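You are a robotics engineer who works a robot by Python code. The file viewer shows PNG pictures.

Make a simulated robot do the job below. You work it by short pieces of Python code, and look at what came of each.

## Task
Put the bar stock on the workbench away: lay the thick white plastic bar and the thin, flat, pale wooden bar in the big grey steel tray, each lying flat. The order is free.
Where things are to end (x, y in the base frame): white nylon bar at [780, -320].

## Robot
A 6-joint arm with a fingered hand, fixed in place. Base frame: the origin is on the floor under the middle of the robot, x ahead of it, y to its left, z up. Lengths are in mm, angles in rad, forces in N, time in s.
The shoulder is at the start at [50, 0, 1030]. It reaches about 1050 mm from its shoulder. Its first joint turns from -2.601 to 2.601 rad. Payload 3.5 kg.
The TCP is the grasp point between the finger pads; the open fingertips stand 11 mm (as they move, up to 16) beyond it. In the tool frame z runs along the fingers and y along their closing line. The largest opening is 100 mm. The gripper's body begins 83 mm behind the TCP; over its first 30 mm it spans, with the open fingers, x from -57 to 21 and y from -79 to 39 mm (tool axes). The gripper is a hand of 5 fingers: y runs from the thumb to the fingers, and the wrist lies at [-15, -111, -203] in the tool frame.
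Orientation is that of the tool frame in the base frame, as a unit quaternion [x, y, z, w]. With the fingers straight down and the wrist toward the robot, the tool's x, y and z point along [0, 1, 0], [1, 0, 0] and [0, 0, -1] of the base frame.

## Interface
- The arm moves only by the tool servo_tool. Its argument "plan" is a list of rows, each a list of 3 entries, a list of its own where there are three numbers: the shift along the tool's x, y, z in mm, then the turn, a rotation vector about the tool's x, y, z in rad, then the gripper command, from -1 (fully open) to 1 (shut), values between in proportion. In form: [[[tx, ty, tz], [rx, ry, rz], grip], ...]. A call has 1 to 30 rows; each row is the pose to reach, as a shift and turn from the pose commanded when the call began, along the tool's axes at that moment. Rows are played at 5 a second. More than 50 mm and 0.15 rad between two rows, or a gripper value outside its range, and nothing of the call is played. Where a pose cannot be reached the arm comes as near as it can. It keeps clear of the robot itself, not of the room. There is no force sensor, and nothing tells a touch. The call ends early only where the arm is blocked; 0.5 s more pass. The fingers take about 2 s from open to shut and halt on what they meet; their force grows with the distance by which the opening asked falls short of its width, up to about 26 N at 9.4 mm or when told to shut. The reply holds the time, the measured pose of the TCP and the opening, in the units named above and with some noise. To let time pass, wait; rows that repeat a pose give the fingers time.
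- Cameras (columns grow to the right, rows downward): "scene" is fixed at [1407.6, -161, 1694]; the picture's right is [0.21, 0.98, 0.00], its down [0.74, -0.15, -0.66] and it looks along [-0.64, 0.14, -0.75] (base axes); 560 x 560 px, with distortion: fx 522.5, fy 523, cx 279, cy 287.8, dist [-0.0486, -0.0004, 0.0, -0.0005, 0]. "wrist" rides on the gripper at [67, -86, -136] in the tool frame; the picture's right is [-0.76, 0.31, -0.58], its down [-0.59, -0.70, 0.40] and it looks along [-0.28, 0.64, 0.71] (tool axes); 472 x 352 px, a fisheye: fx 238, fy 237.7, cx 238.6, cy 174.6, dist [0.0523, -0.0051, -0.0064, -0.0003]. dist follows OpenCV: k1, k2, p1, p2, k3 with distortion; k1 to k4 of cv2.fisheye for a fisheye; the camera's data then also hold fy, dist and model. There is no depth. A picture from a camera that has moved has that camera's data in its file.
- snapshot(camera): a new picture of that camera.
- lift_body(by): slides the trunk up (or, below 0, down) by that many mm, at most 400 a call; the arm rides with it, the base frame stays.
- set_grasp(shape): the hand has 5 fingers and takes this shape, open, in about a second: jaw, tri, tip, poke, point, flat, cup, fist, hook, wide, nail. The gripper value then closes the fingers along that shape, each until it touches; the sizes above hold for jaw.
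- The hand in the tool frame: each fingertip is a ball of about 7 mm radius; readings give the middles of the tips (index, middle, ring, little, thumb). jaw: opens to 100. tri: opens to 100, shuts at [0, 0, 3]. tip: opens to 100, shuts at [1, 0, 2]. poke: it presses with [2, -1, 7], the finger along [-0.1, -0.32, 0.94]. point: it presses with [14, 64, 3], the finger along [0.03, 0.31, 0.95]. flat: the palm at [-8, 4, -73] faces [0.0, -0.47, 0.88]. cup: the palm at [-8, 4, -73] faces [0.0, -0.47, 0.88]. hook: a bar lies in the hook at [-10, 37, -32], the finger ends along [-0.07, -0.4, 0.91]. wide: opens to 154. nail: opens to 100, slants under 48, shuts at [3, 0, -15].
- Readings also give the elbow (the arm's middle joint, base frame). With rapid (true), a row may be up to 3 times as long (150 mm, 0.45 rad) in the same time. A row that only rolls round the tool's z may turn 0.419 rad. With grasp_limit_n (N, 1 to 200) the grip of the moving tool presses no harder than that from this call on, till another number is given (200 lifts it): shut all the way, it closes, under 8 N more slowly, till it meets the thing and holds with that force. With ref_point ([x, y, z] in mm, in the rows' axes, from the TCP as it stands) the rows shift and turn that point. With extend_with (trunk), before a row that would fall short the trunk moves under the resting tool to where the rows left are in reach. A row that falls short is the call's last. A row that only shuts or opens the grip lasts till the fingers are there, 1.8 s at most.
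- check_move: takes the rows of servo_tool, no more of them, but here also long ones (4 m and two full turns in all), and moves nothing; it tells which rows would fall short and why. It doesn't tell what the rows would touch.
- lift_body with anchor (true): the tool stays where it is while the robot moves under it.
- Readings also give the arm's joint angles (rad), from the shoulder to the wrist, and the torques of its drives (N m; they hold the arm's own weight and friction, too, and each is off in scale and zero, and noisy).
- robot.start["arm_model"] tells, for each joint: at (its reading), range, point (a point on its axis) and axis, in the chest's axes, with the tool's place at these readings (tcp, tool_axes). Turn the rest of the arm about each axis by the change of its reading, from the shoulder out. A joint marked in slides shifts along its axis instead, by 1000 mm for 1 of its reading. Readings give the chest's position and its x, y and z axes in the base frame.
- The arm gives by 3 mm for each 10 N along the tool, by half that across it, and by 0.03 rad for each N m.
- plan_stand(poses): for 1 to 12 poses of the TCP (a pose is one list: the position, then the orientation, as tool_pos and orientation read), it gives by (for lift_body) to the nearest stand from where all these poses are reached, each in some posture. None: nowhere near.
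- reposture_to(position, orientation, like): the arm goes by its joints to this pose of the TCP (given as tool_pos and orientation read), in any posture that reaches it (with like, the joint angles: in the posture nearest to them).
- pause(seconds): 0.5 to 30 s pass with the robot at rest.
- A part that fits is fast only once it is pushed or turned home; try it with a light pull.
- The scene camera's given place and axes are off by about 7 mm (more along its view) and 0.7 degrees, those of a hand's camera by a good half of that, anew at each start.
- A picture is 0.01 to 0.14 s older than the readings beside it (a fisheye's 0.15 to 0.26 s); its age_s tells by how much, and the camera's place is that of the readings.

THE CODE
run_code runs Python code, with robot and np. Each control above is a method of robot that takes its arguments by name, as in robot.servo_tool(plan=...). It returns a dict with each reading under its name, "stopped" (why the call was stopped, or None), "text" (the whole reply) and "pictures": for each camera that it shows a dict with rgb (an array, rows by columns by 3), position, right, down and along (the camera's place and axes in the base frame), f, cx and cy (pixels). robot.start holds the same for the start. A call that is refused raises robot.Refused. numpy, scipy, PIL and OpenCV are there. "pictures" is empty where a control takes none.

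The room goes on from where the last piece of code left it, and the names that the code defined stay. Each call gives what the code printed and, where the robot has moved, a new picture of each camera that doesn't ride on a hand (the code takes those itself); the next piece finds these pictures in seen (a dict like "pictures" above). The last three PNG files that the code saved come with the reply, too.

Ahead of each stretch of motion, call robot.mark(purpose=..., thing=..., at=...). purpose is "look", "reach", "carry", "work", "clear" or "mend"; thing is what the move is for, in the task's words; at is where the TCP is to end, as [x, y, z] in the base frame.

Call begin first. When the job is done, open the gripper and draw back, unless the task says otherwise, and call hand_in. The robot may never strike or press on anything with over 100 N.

Request:
begin()

```text
The code runs in /workdir/runs/start0.
time: 0.0
tool_pos: [506.4, 349.9, 1145.4]
orientation: [0.707, 0.707, 0.0, 0.001]
opening: 99.9
shape: jaw
fingertips: [[6.2, 54.8, 0.1], [-11.6, 57.5, 4.0], [-28.2, 57.3, -0.3], [-42.5, 52.6, -21.2], [-0.2, -57.7, 3.5]]
joint angles: [-0.766, 2.155, 0.0, 0.098, -0.431, -1.649, 0.618]
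joint torques: [0.12, 12.15, -0.56, 8.71, -0.41, 0.65, 0.18]
elbow: [335.7, 277.5, 1291.6]
trunk travel left (down, up): [-525.0, 185.0]
chest position: [-0.7, 1.4, 1029.9]
chest axes: [[1.0, 0.0, 0.001], [0.0, 1.0, -0.0014], [-0.001, 0.0014, 1.0]]
at 0 s; pictures: scene
```

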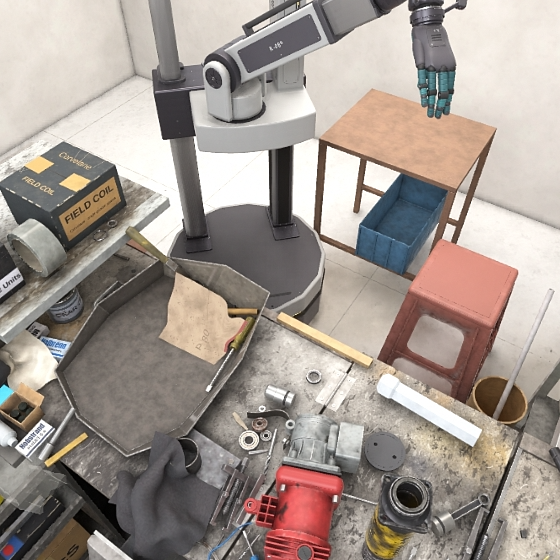

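```python
import pprint
from PIL import Image
s=robot.start
for k,v in s.items():
    if k!='pictures': print(k, ':', v)
for k,v in s['pictures'].items():
    print(k,{a:(b if a!='rgb' else b.shape) for a,b in v.items()})
im=Image.fromarray(s['pictures']['scene']['rgb'])
im.resize((1400,1400),Image.LANCZOS).save('s0.png')
im.crop((250,280,530,480)).resize((1400,1000),Image.LANCZOS).save('s1.png')
im.crop((20,220,300,500)).resize((1400,1400),Image.LANCZOS).save('s2.png')
```

```text
stopped : None
text : time: 0.0
tool_pos: [506.4, 349.9, 1145.4]
orientation: [0.707, 0.707, 0.0, 0.001]
opening: 99.9
shape: jaw
fingertips: [[6.2, 54.8, 0.1], [-11.6, 57.5, 4.0], [-28.2, 57.3, -0.3], [-42.5, 52.6, -21.2], [-0.2, -57.7, 3.5]]
joint angles: [-0.766, 2.155, 0.0, 0.098, -0.431, -1.649, 0.618]
joint torques: [0.12, 12.15, -0.56, 8.71, -0.41, 0.65, 0.18]
elbow: [335.7, 277.5, 1291.6]
trunk travel left (down, up): [-525.0, 185.0]
chest position: [-0.7, 1.4, 1029.9]
chest axes: [[1.0, 0.0, 0.001], [0.0, 1.0, -0.0014], [-0.001, 0.0014, 1.0]]
time : 0.0
tool_pos : [506.4, 349.9, 1145.4]
orientation : [0.707, 0.707, 0.0, 0.001]
opening : 99.9
shape : jaw
fingertips : [[6.2, 54.8, 0.1], [-11.6, 57.5, 4.0], [-28.2, 57.3, -0.3], [-42.5, 52.6, -21.2], [-0.2, -57.7, 3.5]]
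joint angles : [-0.766, 2.155, 0.0, 0.098, -0.431, -1.649, 0.618]
joint torques : [0.12, 12.15, -0.56, 8.71, -0.41, 0.65, 0.18]
elbow : [335.7, 277.5, 1291.6]
trunk travel left (down, up) : [-525.0, 185.0]
chest position : [-0.7, 1.4, 1029.9]
chest axes : [[1.0, 0.0, 0.001], [0.0, 1.0, -0.0014], [-0.001, 0.0014, 1.0]]
arm_model : {'at': [-0.76568, 2.15513, 0.0, 0.09721, -0.4311, -1.64934, 0.61854], 'range': [[-2.56563, 2.56563], [0.66323, 2.40855], [0.0, 0.0], [0.0, 0.33161], [-2.86234, 2.86234], [-2.00713, 2.00713], [-3.00197, 3.00197]], 'point': [[50.9, -1.3, -129.7], [51.1, -1.4, 0.3], [267.8, 206.3, 198.9], [338.3, 274.0, 263.6], [338.3, 274.0, 263.6], [398.5, 331.7, 318.8], [437.5, 331.8, 266.8]], 'axis': [[-0.001, 0.0014, -1.0], [0.693, -0.721, -0.0017], [0.0, 0.0, 0.0], [0.6019, 0.5772, 0.5519], [0.6019, 0.5772, 0.5519], [0.4637, -0.8152, 0.3469], [0.6009, 0.0016, -0.7993]], 'slides': [False, False, False, True, False, False, False], 'tcp': [509.5, 347.1, 115.7], 'tool_axes': [[-0.0002, 1.0, 0.0019], [1.0, 0.0002, -0.0012], [-0.0012, 0.0019, -1.0]]}
scene {'position': array([1407.6, -161. , 1694. ]), 'right': array([0.2053, 0.9787, 0.    ]), 'down': array([ 0.7364, -0.1545, -0.6586]), 'along': array([-0.6446,  0.1352, -0.7525]), 'f': 522.5, 'cx': 279.0, 'cy': 287.8, 'fy': 523.0, 'dist': array([-0.0486, -0.0004,  0.    , -0.0005,  0.    ]), 'model': 'radial', 'age_s': 0.076, 'rgb': (560, 560, 3)}
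wrist {'position': array([ 420.6,  416.6, 1280.8]), 'right': array([ 0.3064, -0.7568,  0.5774]), 'down': array([-0.703 , -0.5888, -0.3987]), 'along': array([ 0.6417, -0.2838, -0.7125]), 'f': 238.0, 'cx': 238.6, 'cy': 174.6, 'fy': 237.7, 'dist': array([ 0.0523, -0.0051, -0.0064, -0.0003]), 'model': 'fisheye', 'age_s': 0.249, 'rgb': (352, 472, 3)}
at 0 s; pictures: s0.png, s1.png, s2.png
```

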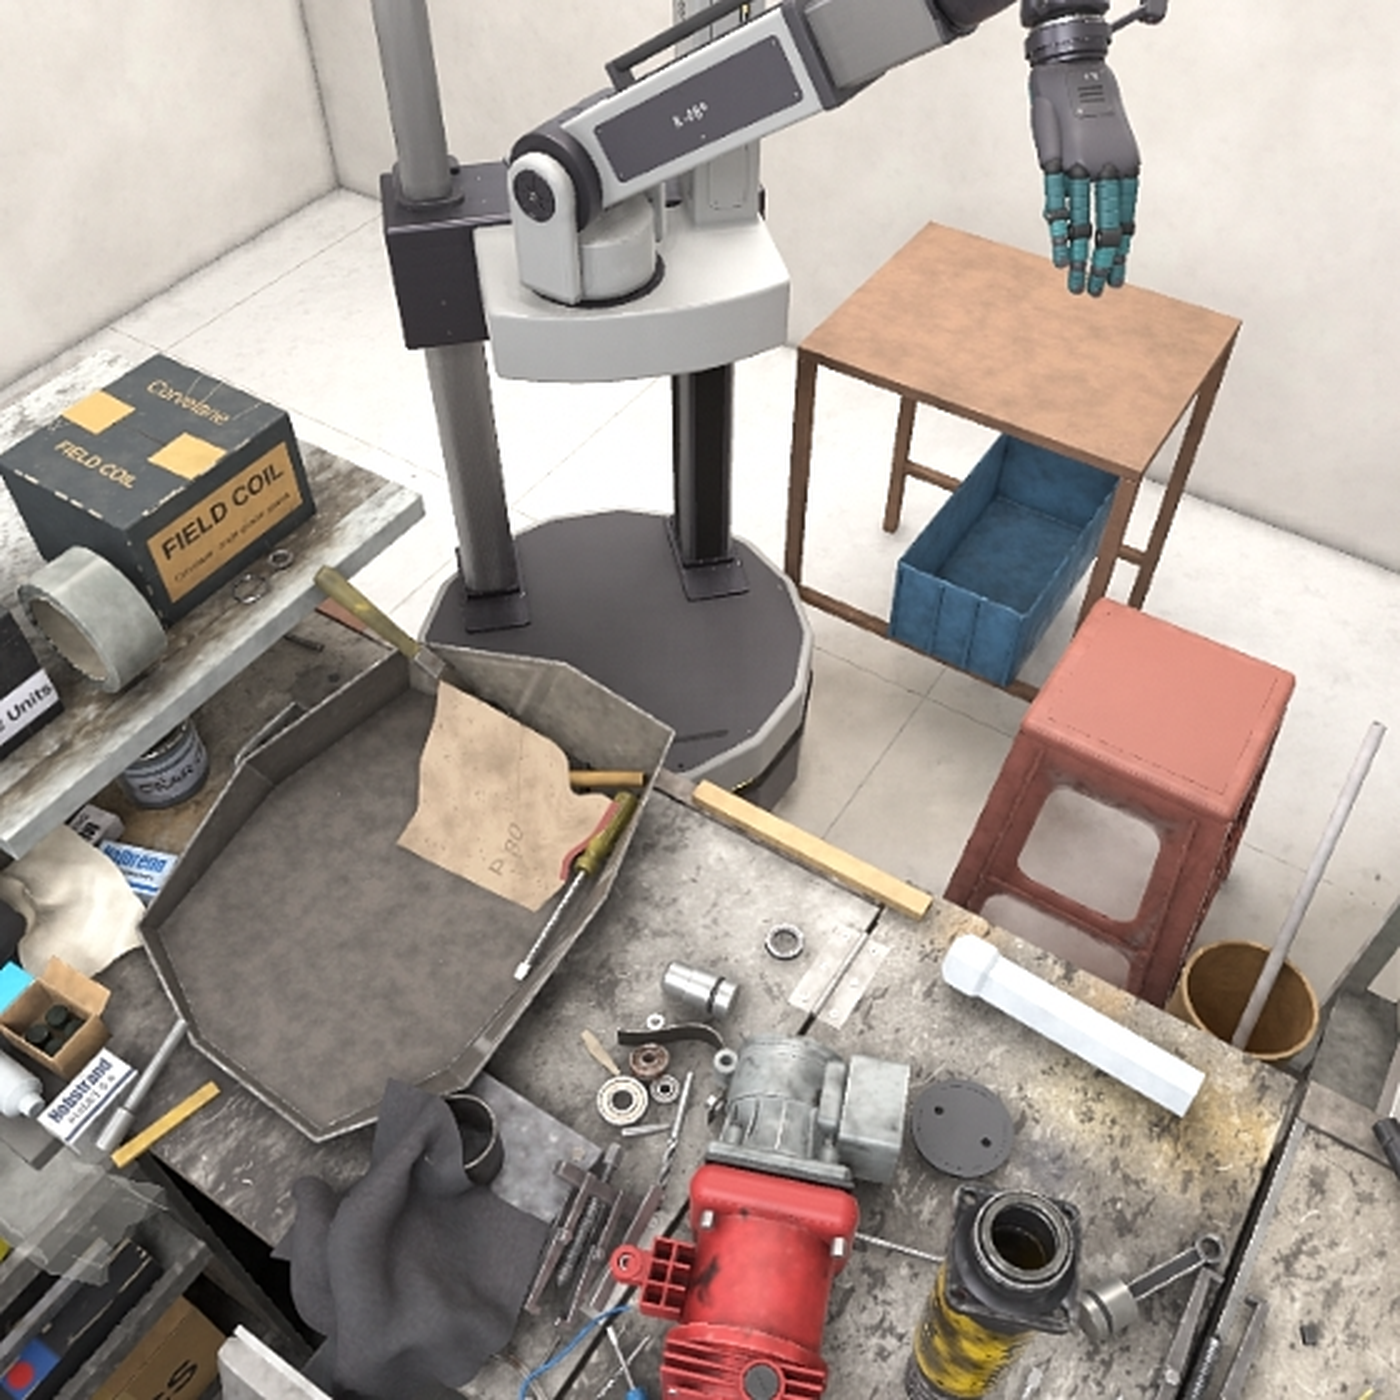

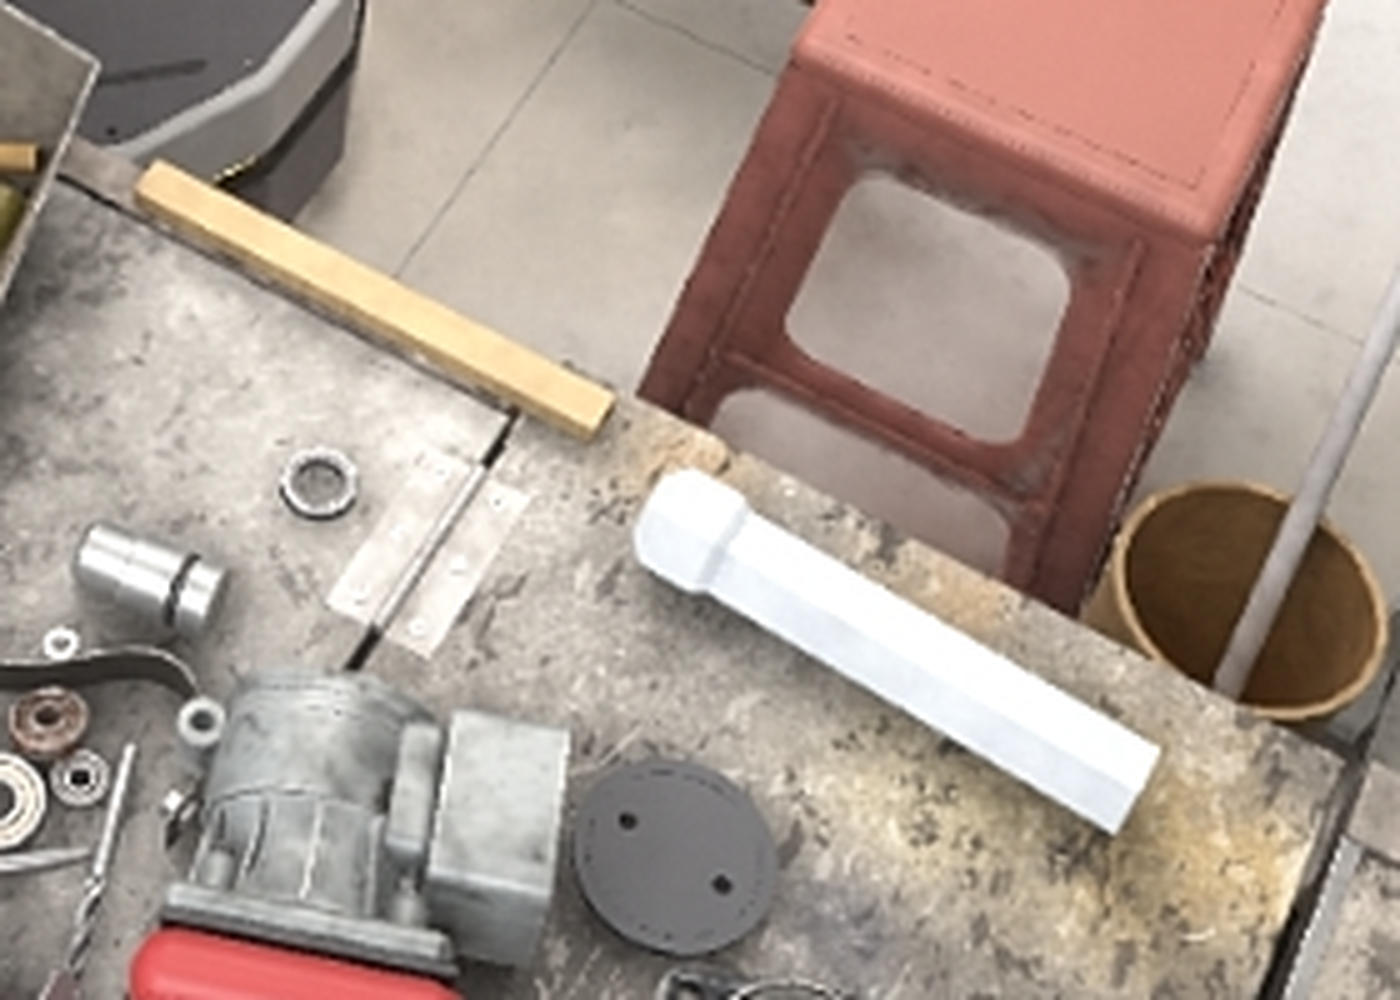

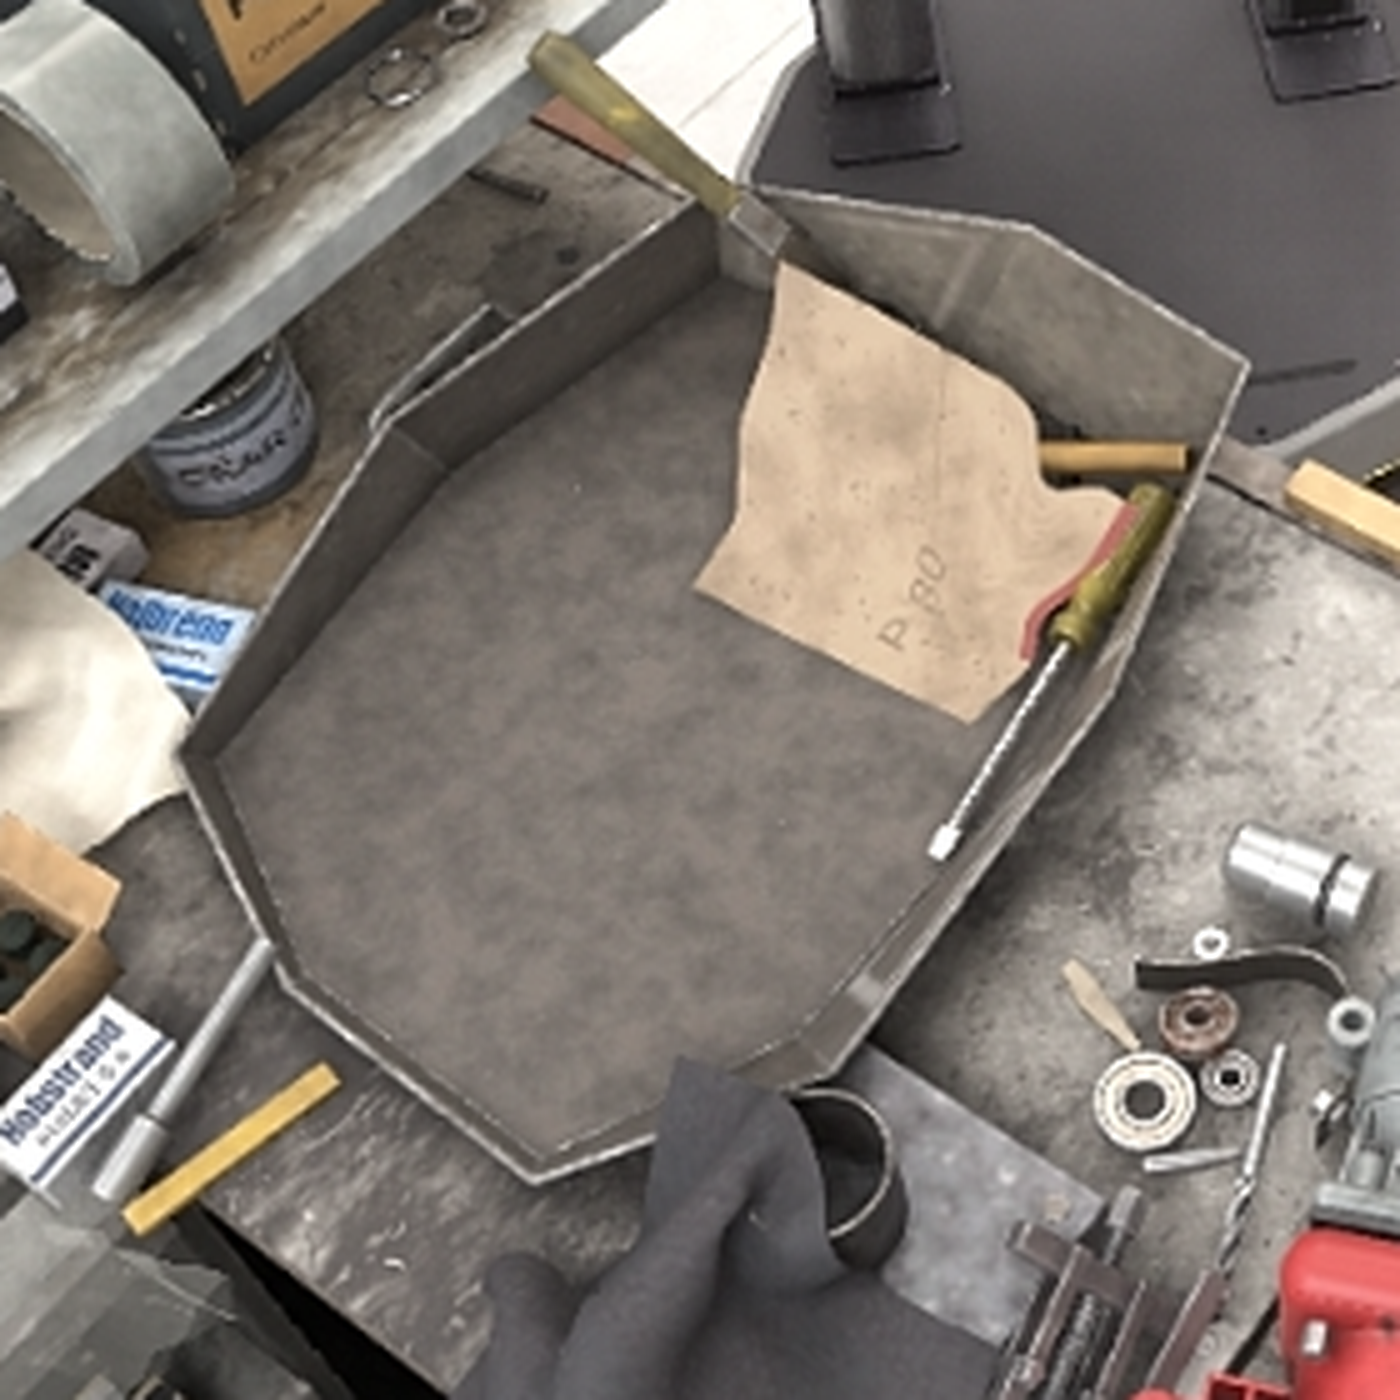

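```python
import cv2
from scipy.spatial.transform import Rotation as Rot
def ray(cam,u,v):
    K=np.array([[cam['f'],0,cam['cx']],[0,cam['fy'],cam['cy']],[0,0,1.]])
    p=np.array([[[u,v]]],float)
    if cam['model']=='fisheye':
        n=cv2.fisheye.undistortPoints(p,K,np.array(cam['dist'],float).reshape(4,1))[0,0]
    else:
        n=cv2.undistortPoints(p,K,np.array(cam['dist'],float))[0,0]
    d=n[0]*np.array(cam['right'])+n[1]*np.array(cam['down'])+np.array(cam['along'])
    return np.array(cam['position'],float),d/np.linalg.norm(d)
def onz(cam,u,v,z):
    o,d=ray(cam,u,v); return o+d*(z-o[2])/d[2]
def proj(cam,P):
    P=np.atleast_2d(np.array(P,float))-cam['position']
    R=np.array([cam['right'],cam['down'],cam['along']])
    c=P@R.T
    if cam['model']=='fisheye':
        r=np.hypot(c[:,0],c[:,1]); th=np.arctan2(r,c[:,2]); k=cam['dist']
        td=th*(1+k[0]*th**2+k[1]*th**4+k[2]*th**6+k[3]*th**8)
        x=c[:,0]/r*td; y=c[:,1]/r*td
        return np.c_[cam['f']*x+cam['cx'],cam['fy']*y+cam['cy']]
    K=np.array([[cam['f'],0,cam['cx']],[0,cam['fy'],cam['cy']],[0,0,1.]])
    return cv2.projectPoints(c.reshape(-1,1,3),np.zeros(3),np.zeros(3),K,np.array(cam['dist'],float))[0][:,0]
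def tri(obs):
    A=np.zeros((3,3));b=np.zeros(3);rs=[]
    for cam,u,v in obs:
        o,d=ray(cam,u,v);M=np.eye(3)-np.outer(d,d);A+=M;b+=M@o;rs.append((o,M))
    p=np.linalg.solve(A,b)
    return p,[round(float(np.linalg.norm(M@(p-o))),1) for o,M in rs]
def show(cam,name,box=None,sc=3):
    im=Image.fromarray(cam['rgb'])
    if box: im=im.crop(box)
    im.resize((im.width*sc,im.height*sc),Image.LANCZOS).save(name)
S0=robot.start['pictures']['scene'];W0=robot.start['pictures']['wrist']
show(W0,'w0.png')
np.set_printoptions(precision=1,suppress=True)
for z in (700,750,800,850,900):
    print(z,[onz(S0,u,v,z) for u,v in [(281,316),(371,361),(384,384),(478,438),(145,390)]], proj(S0,[780,-320,z]))
```

```text
700 [array([645.6,   3.8, 700. ]), array([813.5, 175.8, 700. ]), array([876.3, 184.9, 700. ]), array([1037.5,  331.4,  700. ]), array([ 784.4, -327. ,  700. ])] [[148.2 387.7]]
750 [array([683.9,  -4.5, 750. ]), array([843.4, 158.9, 750. ]), array([903. , 167.5, 750. ]), array([1056.1,  306.6,  750. ]), array([ 815.7, -318.7,  750. ])] [[143.6 375.5]]
800 [array([722.3, -12.8, 800. ]), array([873.3, 142. , 800. ]), array([929.8, 150.1, 800. ]), array([1074.7,  281.9,  800. ]), array([ 847.1, -310.3,  800. ])] [[138.8 362.4]]
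850 [array([760.6, -21.1, 850. ]), array([903.1, 125. , 850. ]), array([956.5, 132.7, 850. ]), array([1093.3,  257.1,  850. ]), array([ 878.4, -302. ,  850. ])] [[133.6 348.3]]
900 [array([798.9, -29.4, 900. ]), array([933. , 108.1, 900. ]), array([983.2, 115.3, 900. ]), array([1112. ,  232.3,  900. ]), array([ 909.8, -293.6,  900. ])] [[128.  333.1]]
at 0 s; pictures: w0.png
```

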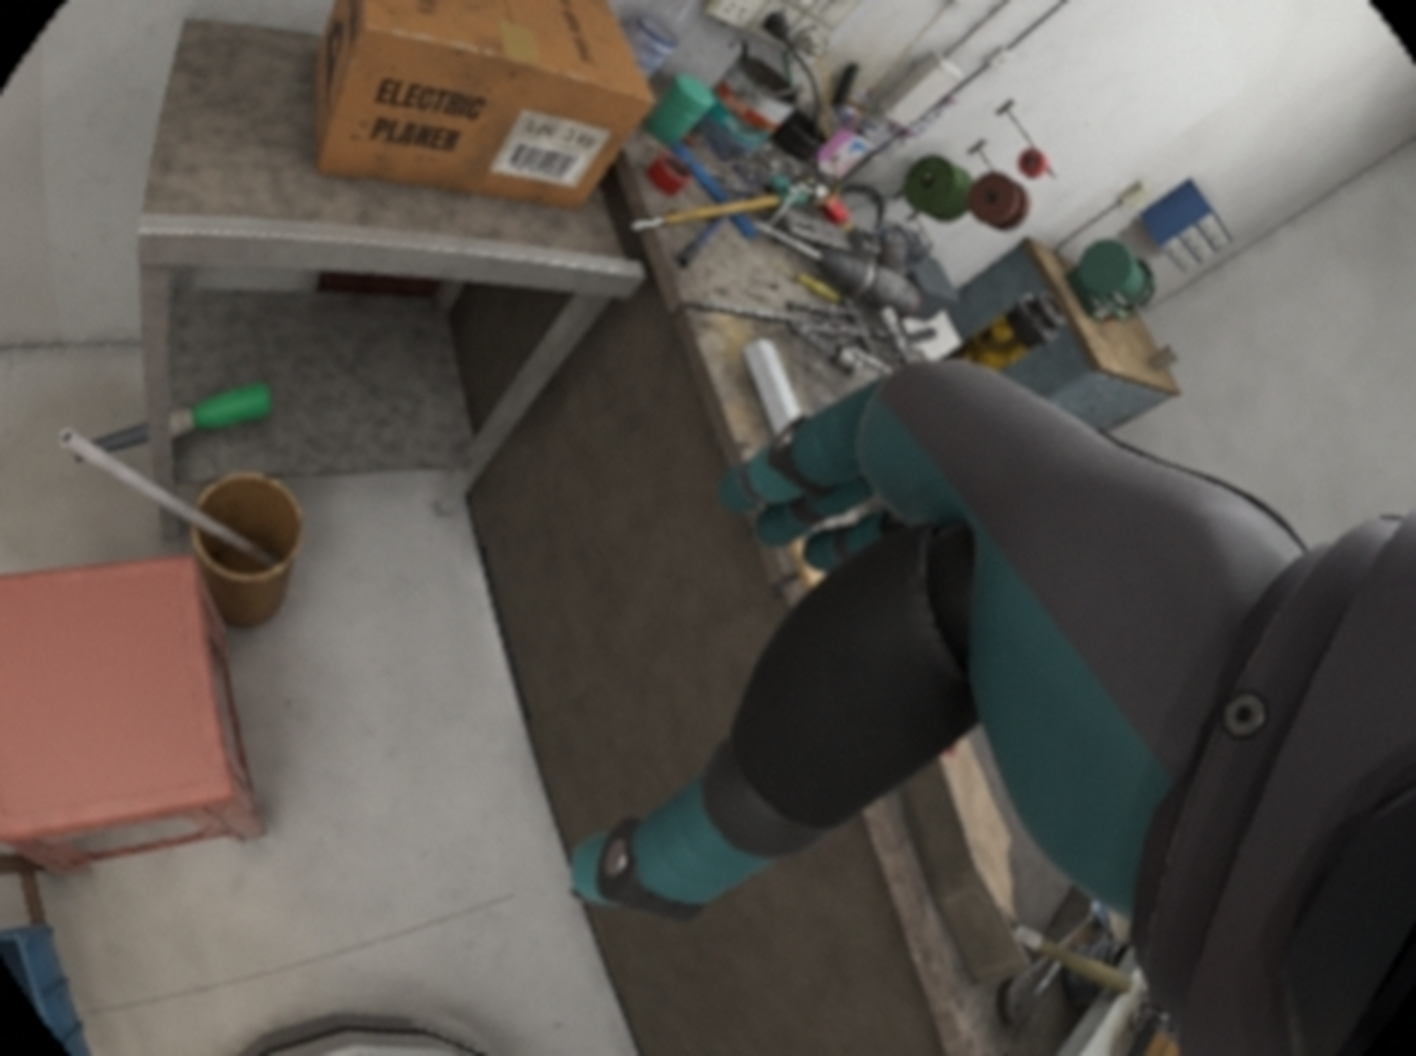

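```python
show(W0,'w1.png',(215,80,315,210),10)
show(S0,'s1.png',(440,400,560,500),10)
show(W0,'w2.png',(280,230,400,352),10)
print(tri([(S0,478,438),(W0,253,116)]))
```

```text
(array([1083.7,  271.1,  823.4]), [0.9, 0.9])
at 0 s; pictures: w1.png, s1.png, w2.png
```

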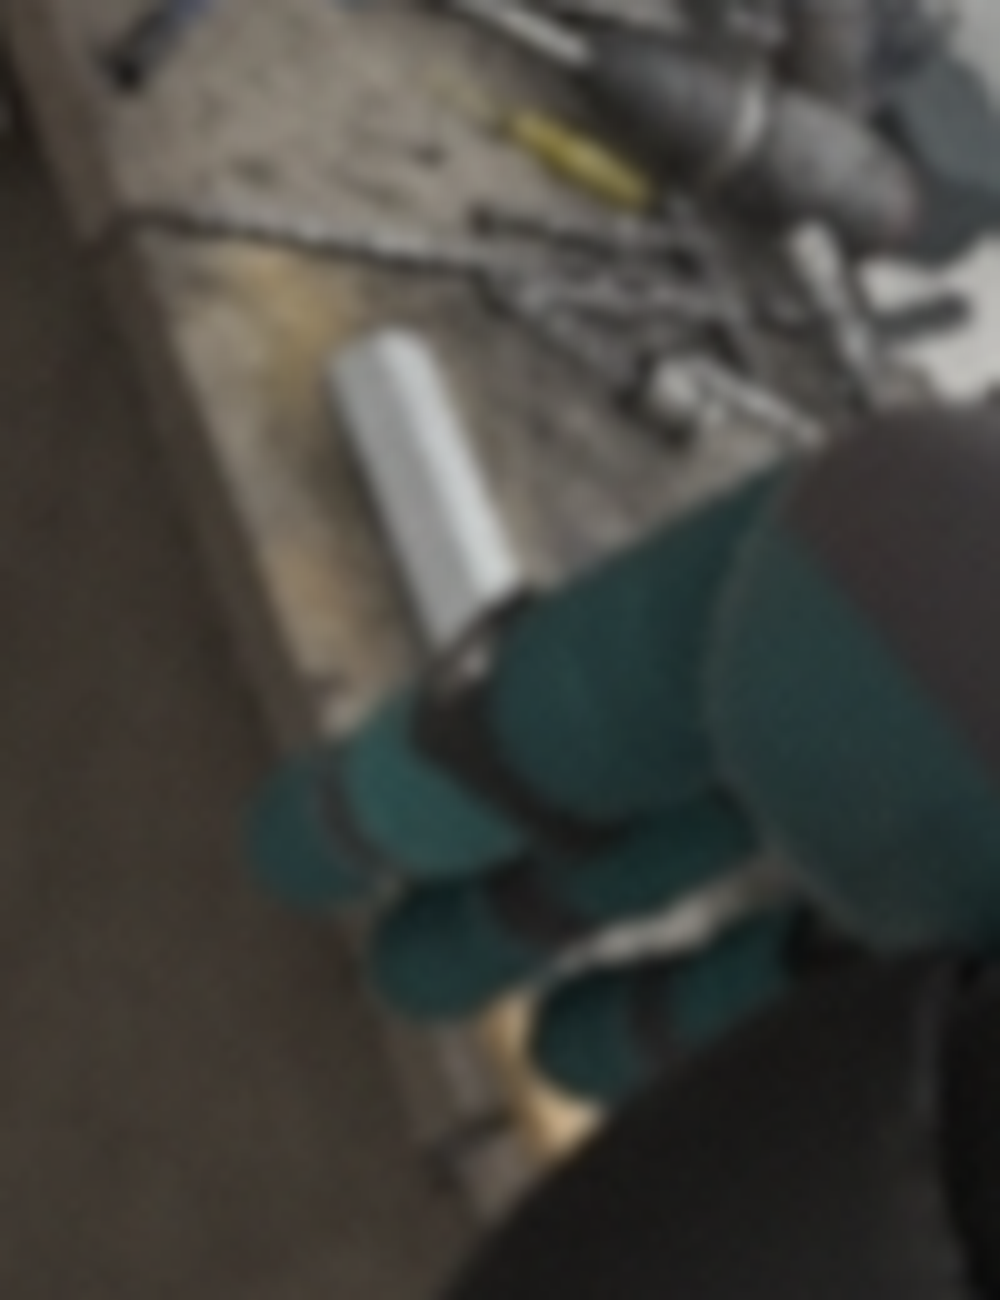

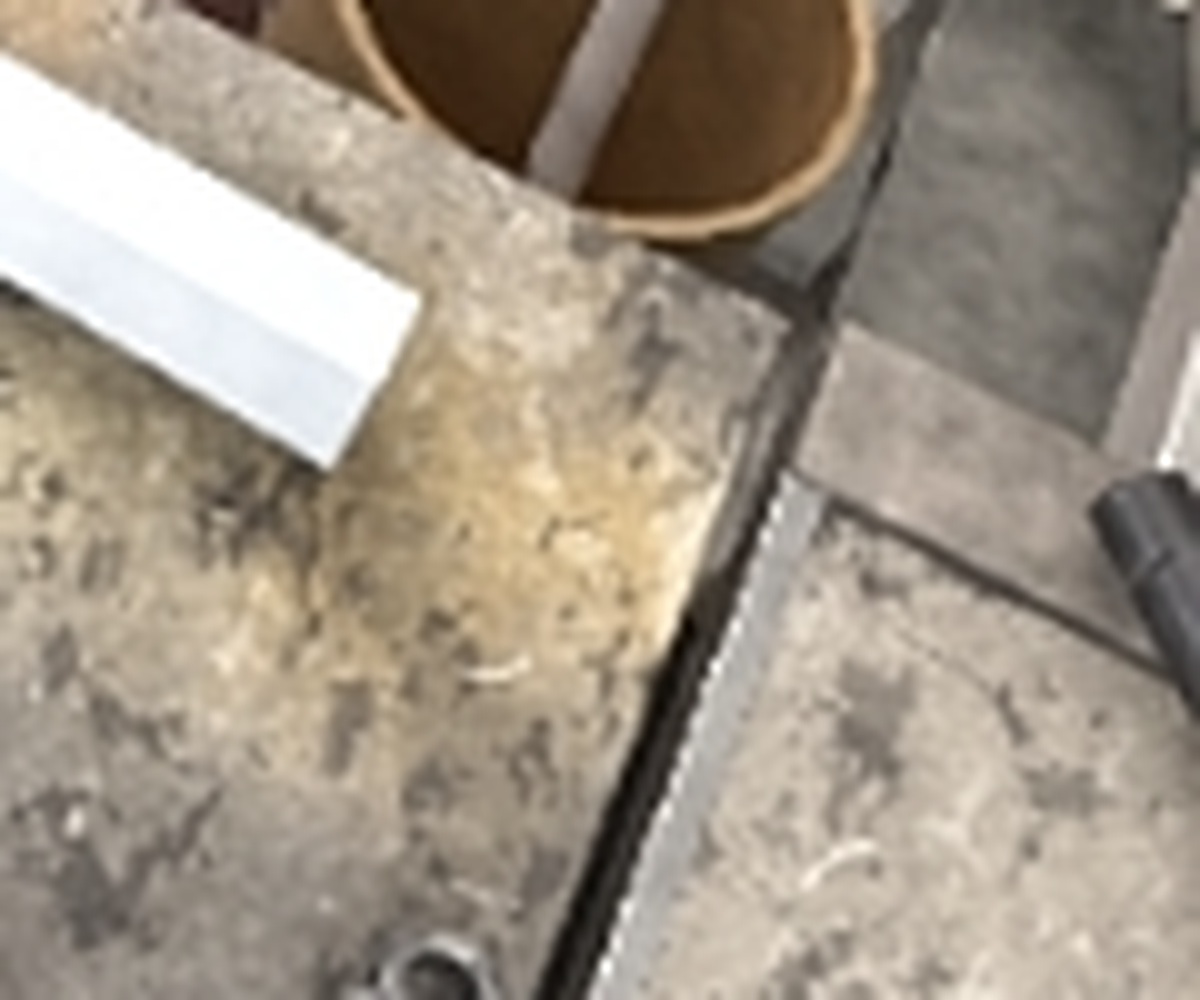

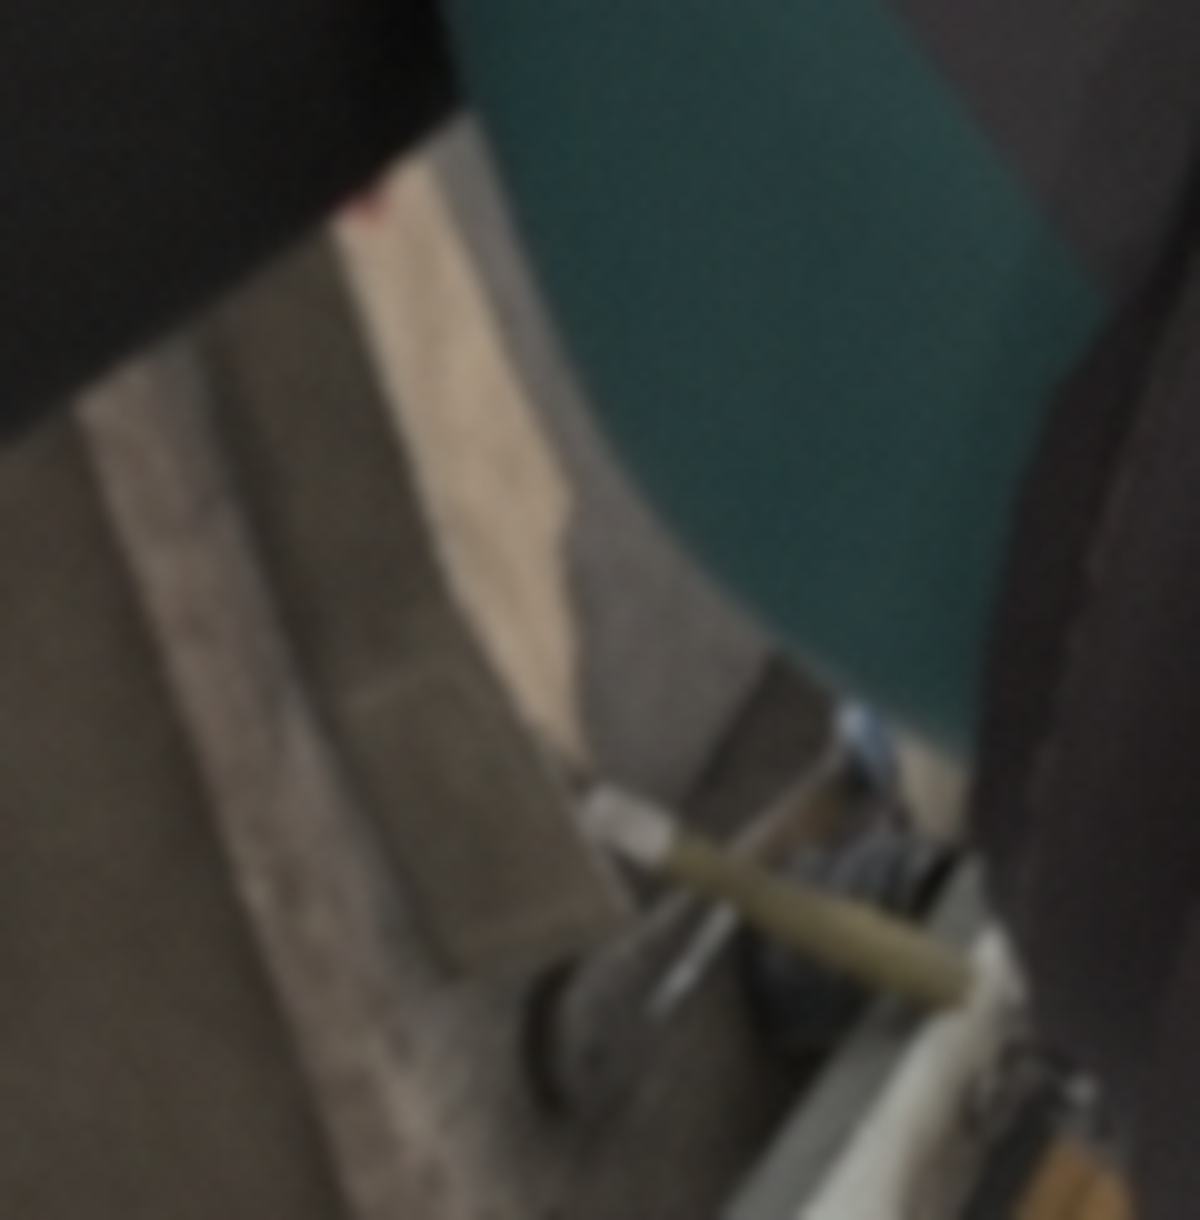

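```python
print('corner',tri([(S0,518.5,432),(W0,226.5,102.5)]))
print('ferrule',tri([(S0,171,266.5),(W0,342,312)]))
print('brush end',tri([(S0,128,230),(W0,377,329)]))
print('rim',tri([(S0,226,265),(W0,325,289.5)]))
print('seam',tri([(S0,353,362),(W0,265,192)]))
def ortho(cam,z,x0,x1,y0,y1,res,name,grid=50):
    # picture: up = +x, left = +y
    xs=np.arange(x1,x0,-res); ys=np.arange(y1,y0,-res)
    X,Y=np.meshgrid(xs,ys,indexing='ij')
    uv=proj(cam,np.c_[X.ravel(),Y.ravel(),np.full(X.size,z)]).reshape(X.shape+(2,)).astype(np.float32)
    o=cv2.remap(cam['rgb'],uv[...,0],uv[...,1],cv2.INTER_CUBIC).copy()
    g=o.copy()
    for x in np.arange(np.ceil(x0/grid)*grid,x1,grid):
        r=int(round((x1-x)/res)); cv2.line(g,(0,r),(o.shape[1],r),(0,255,255),1)
    for y in np.arange(np.ceil(y0/grid)*grid,y1,grid):
        c=int(round((y1-y)/res)); cv2.line(g,(c,0),(c,o.shape[0]),(0,255,255),1)
    o=cv2.addWeighted(o,0.7,g,0.3,0)
    for x in np.arange(np.ceil(x0/grid)*grid,x1,grid):
        r=int(round((x1-x)/res)); cv2.putText(o,str(int(x)),(2,r-2),0,0.45,(255,0,0),1)
    for y in np.arange(np.ceil(y0/grid)*grid,y1,grid):
        c=int(round((y1-y)/res)); cv2.putText(o,str(int(y)),(c+2,14),0,0.45,(255,0,0),1)
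    if name: Image.fromarray(o).save(name)
    return o
ortho(S0,800,500,1250,-600,400,0.7,'o0.png');
```

```text
corner (array([1079.6,  366.6,  796.5]), [2.9, 2.9])
ferrule (array([ 606.7, -225.7,  875.4]), [7.0, 7.0])
brush end (array([ 566.8, -299.8,  960. ]), [6.1, 6.1])
rim (array([ 637.8, -109. ,  887. ]), [7.4, 7.4])
seam (array([867.2, 113.7, 792.4]), [7.1, 7.1])
at 0 s; pictures: o0.png
```

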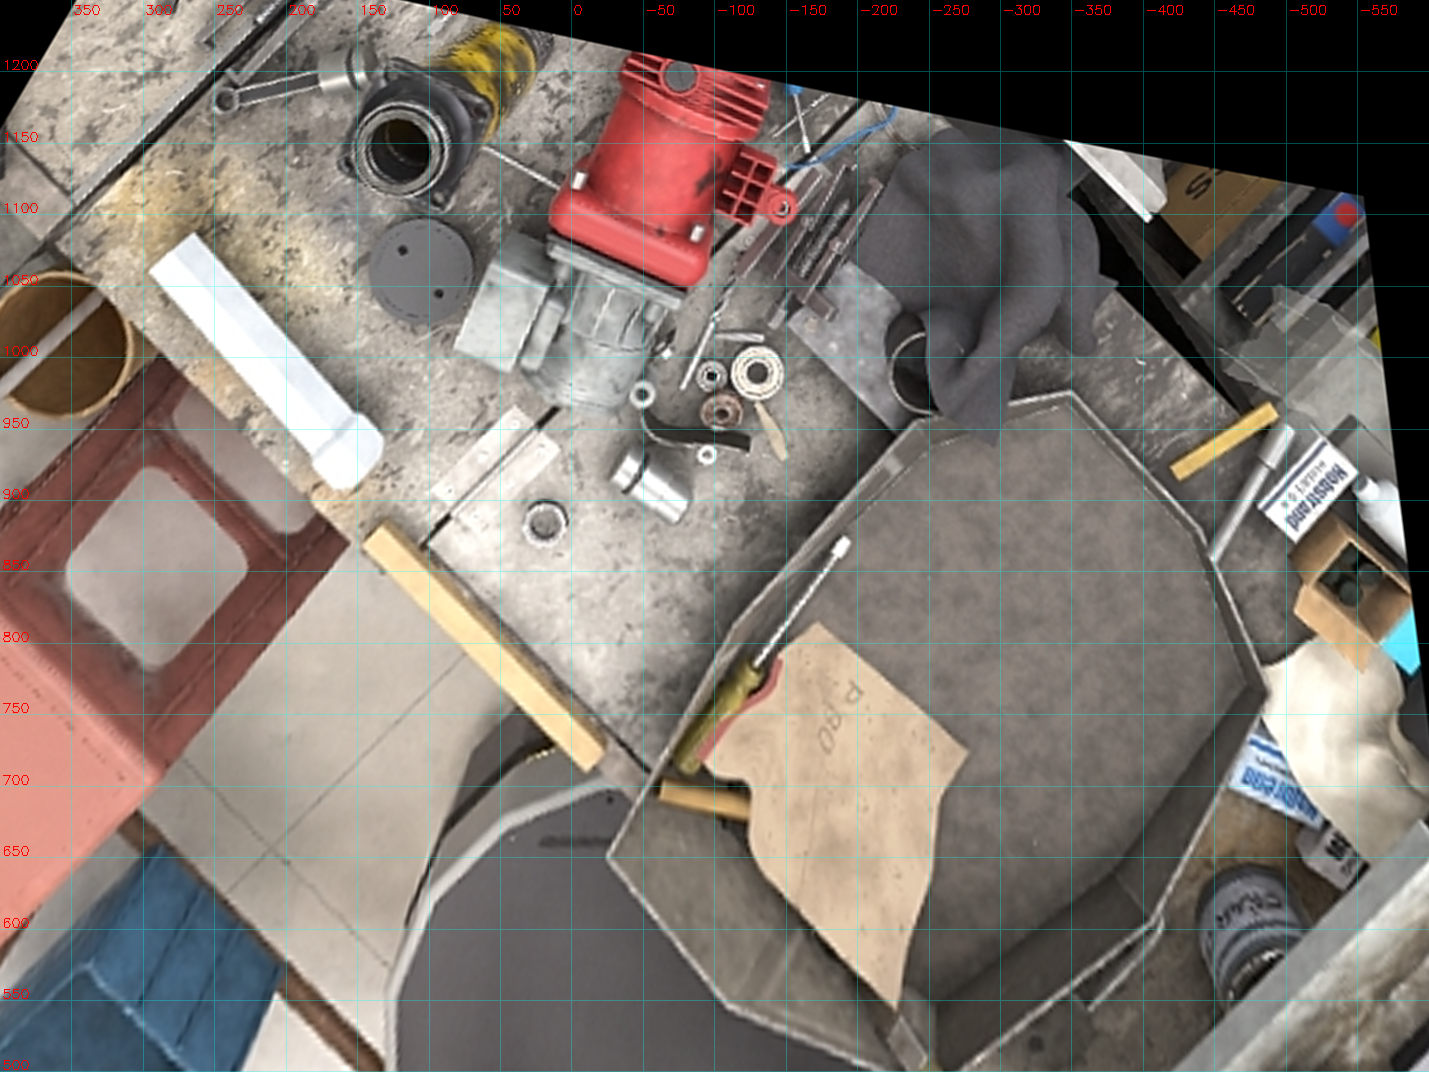

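```python
def snap(c,n=1):
    ims=[];r=None
    for i in range(n):
        r=robot.snapshot(camera=c); ims.append(r['pictures'][c]['rgb'].astype(float))
    cam=dict(r['pictures'][c]); cam['rgb']=np.clip(np.mean(ims,0)+.5,0,255).astype(np.uint8)
    return cam
S1=snap('scene',6)
show(S1,'s1.png',(265,300,385,380),12)
show(S1,'s2.png',(365,360,495,460),11)
show(S1,'s3.png',(20,400,120,490),12)
r=robot.snapshot(camera='wrist'); print(r['text'])
```

```text
taken
at 0 s; pictures: s1.png, s2.png, s3.png
```

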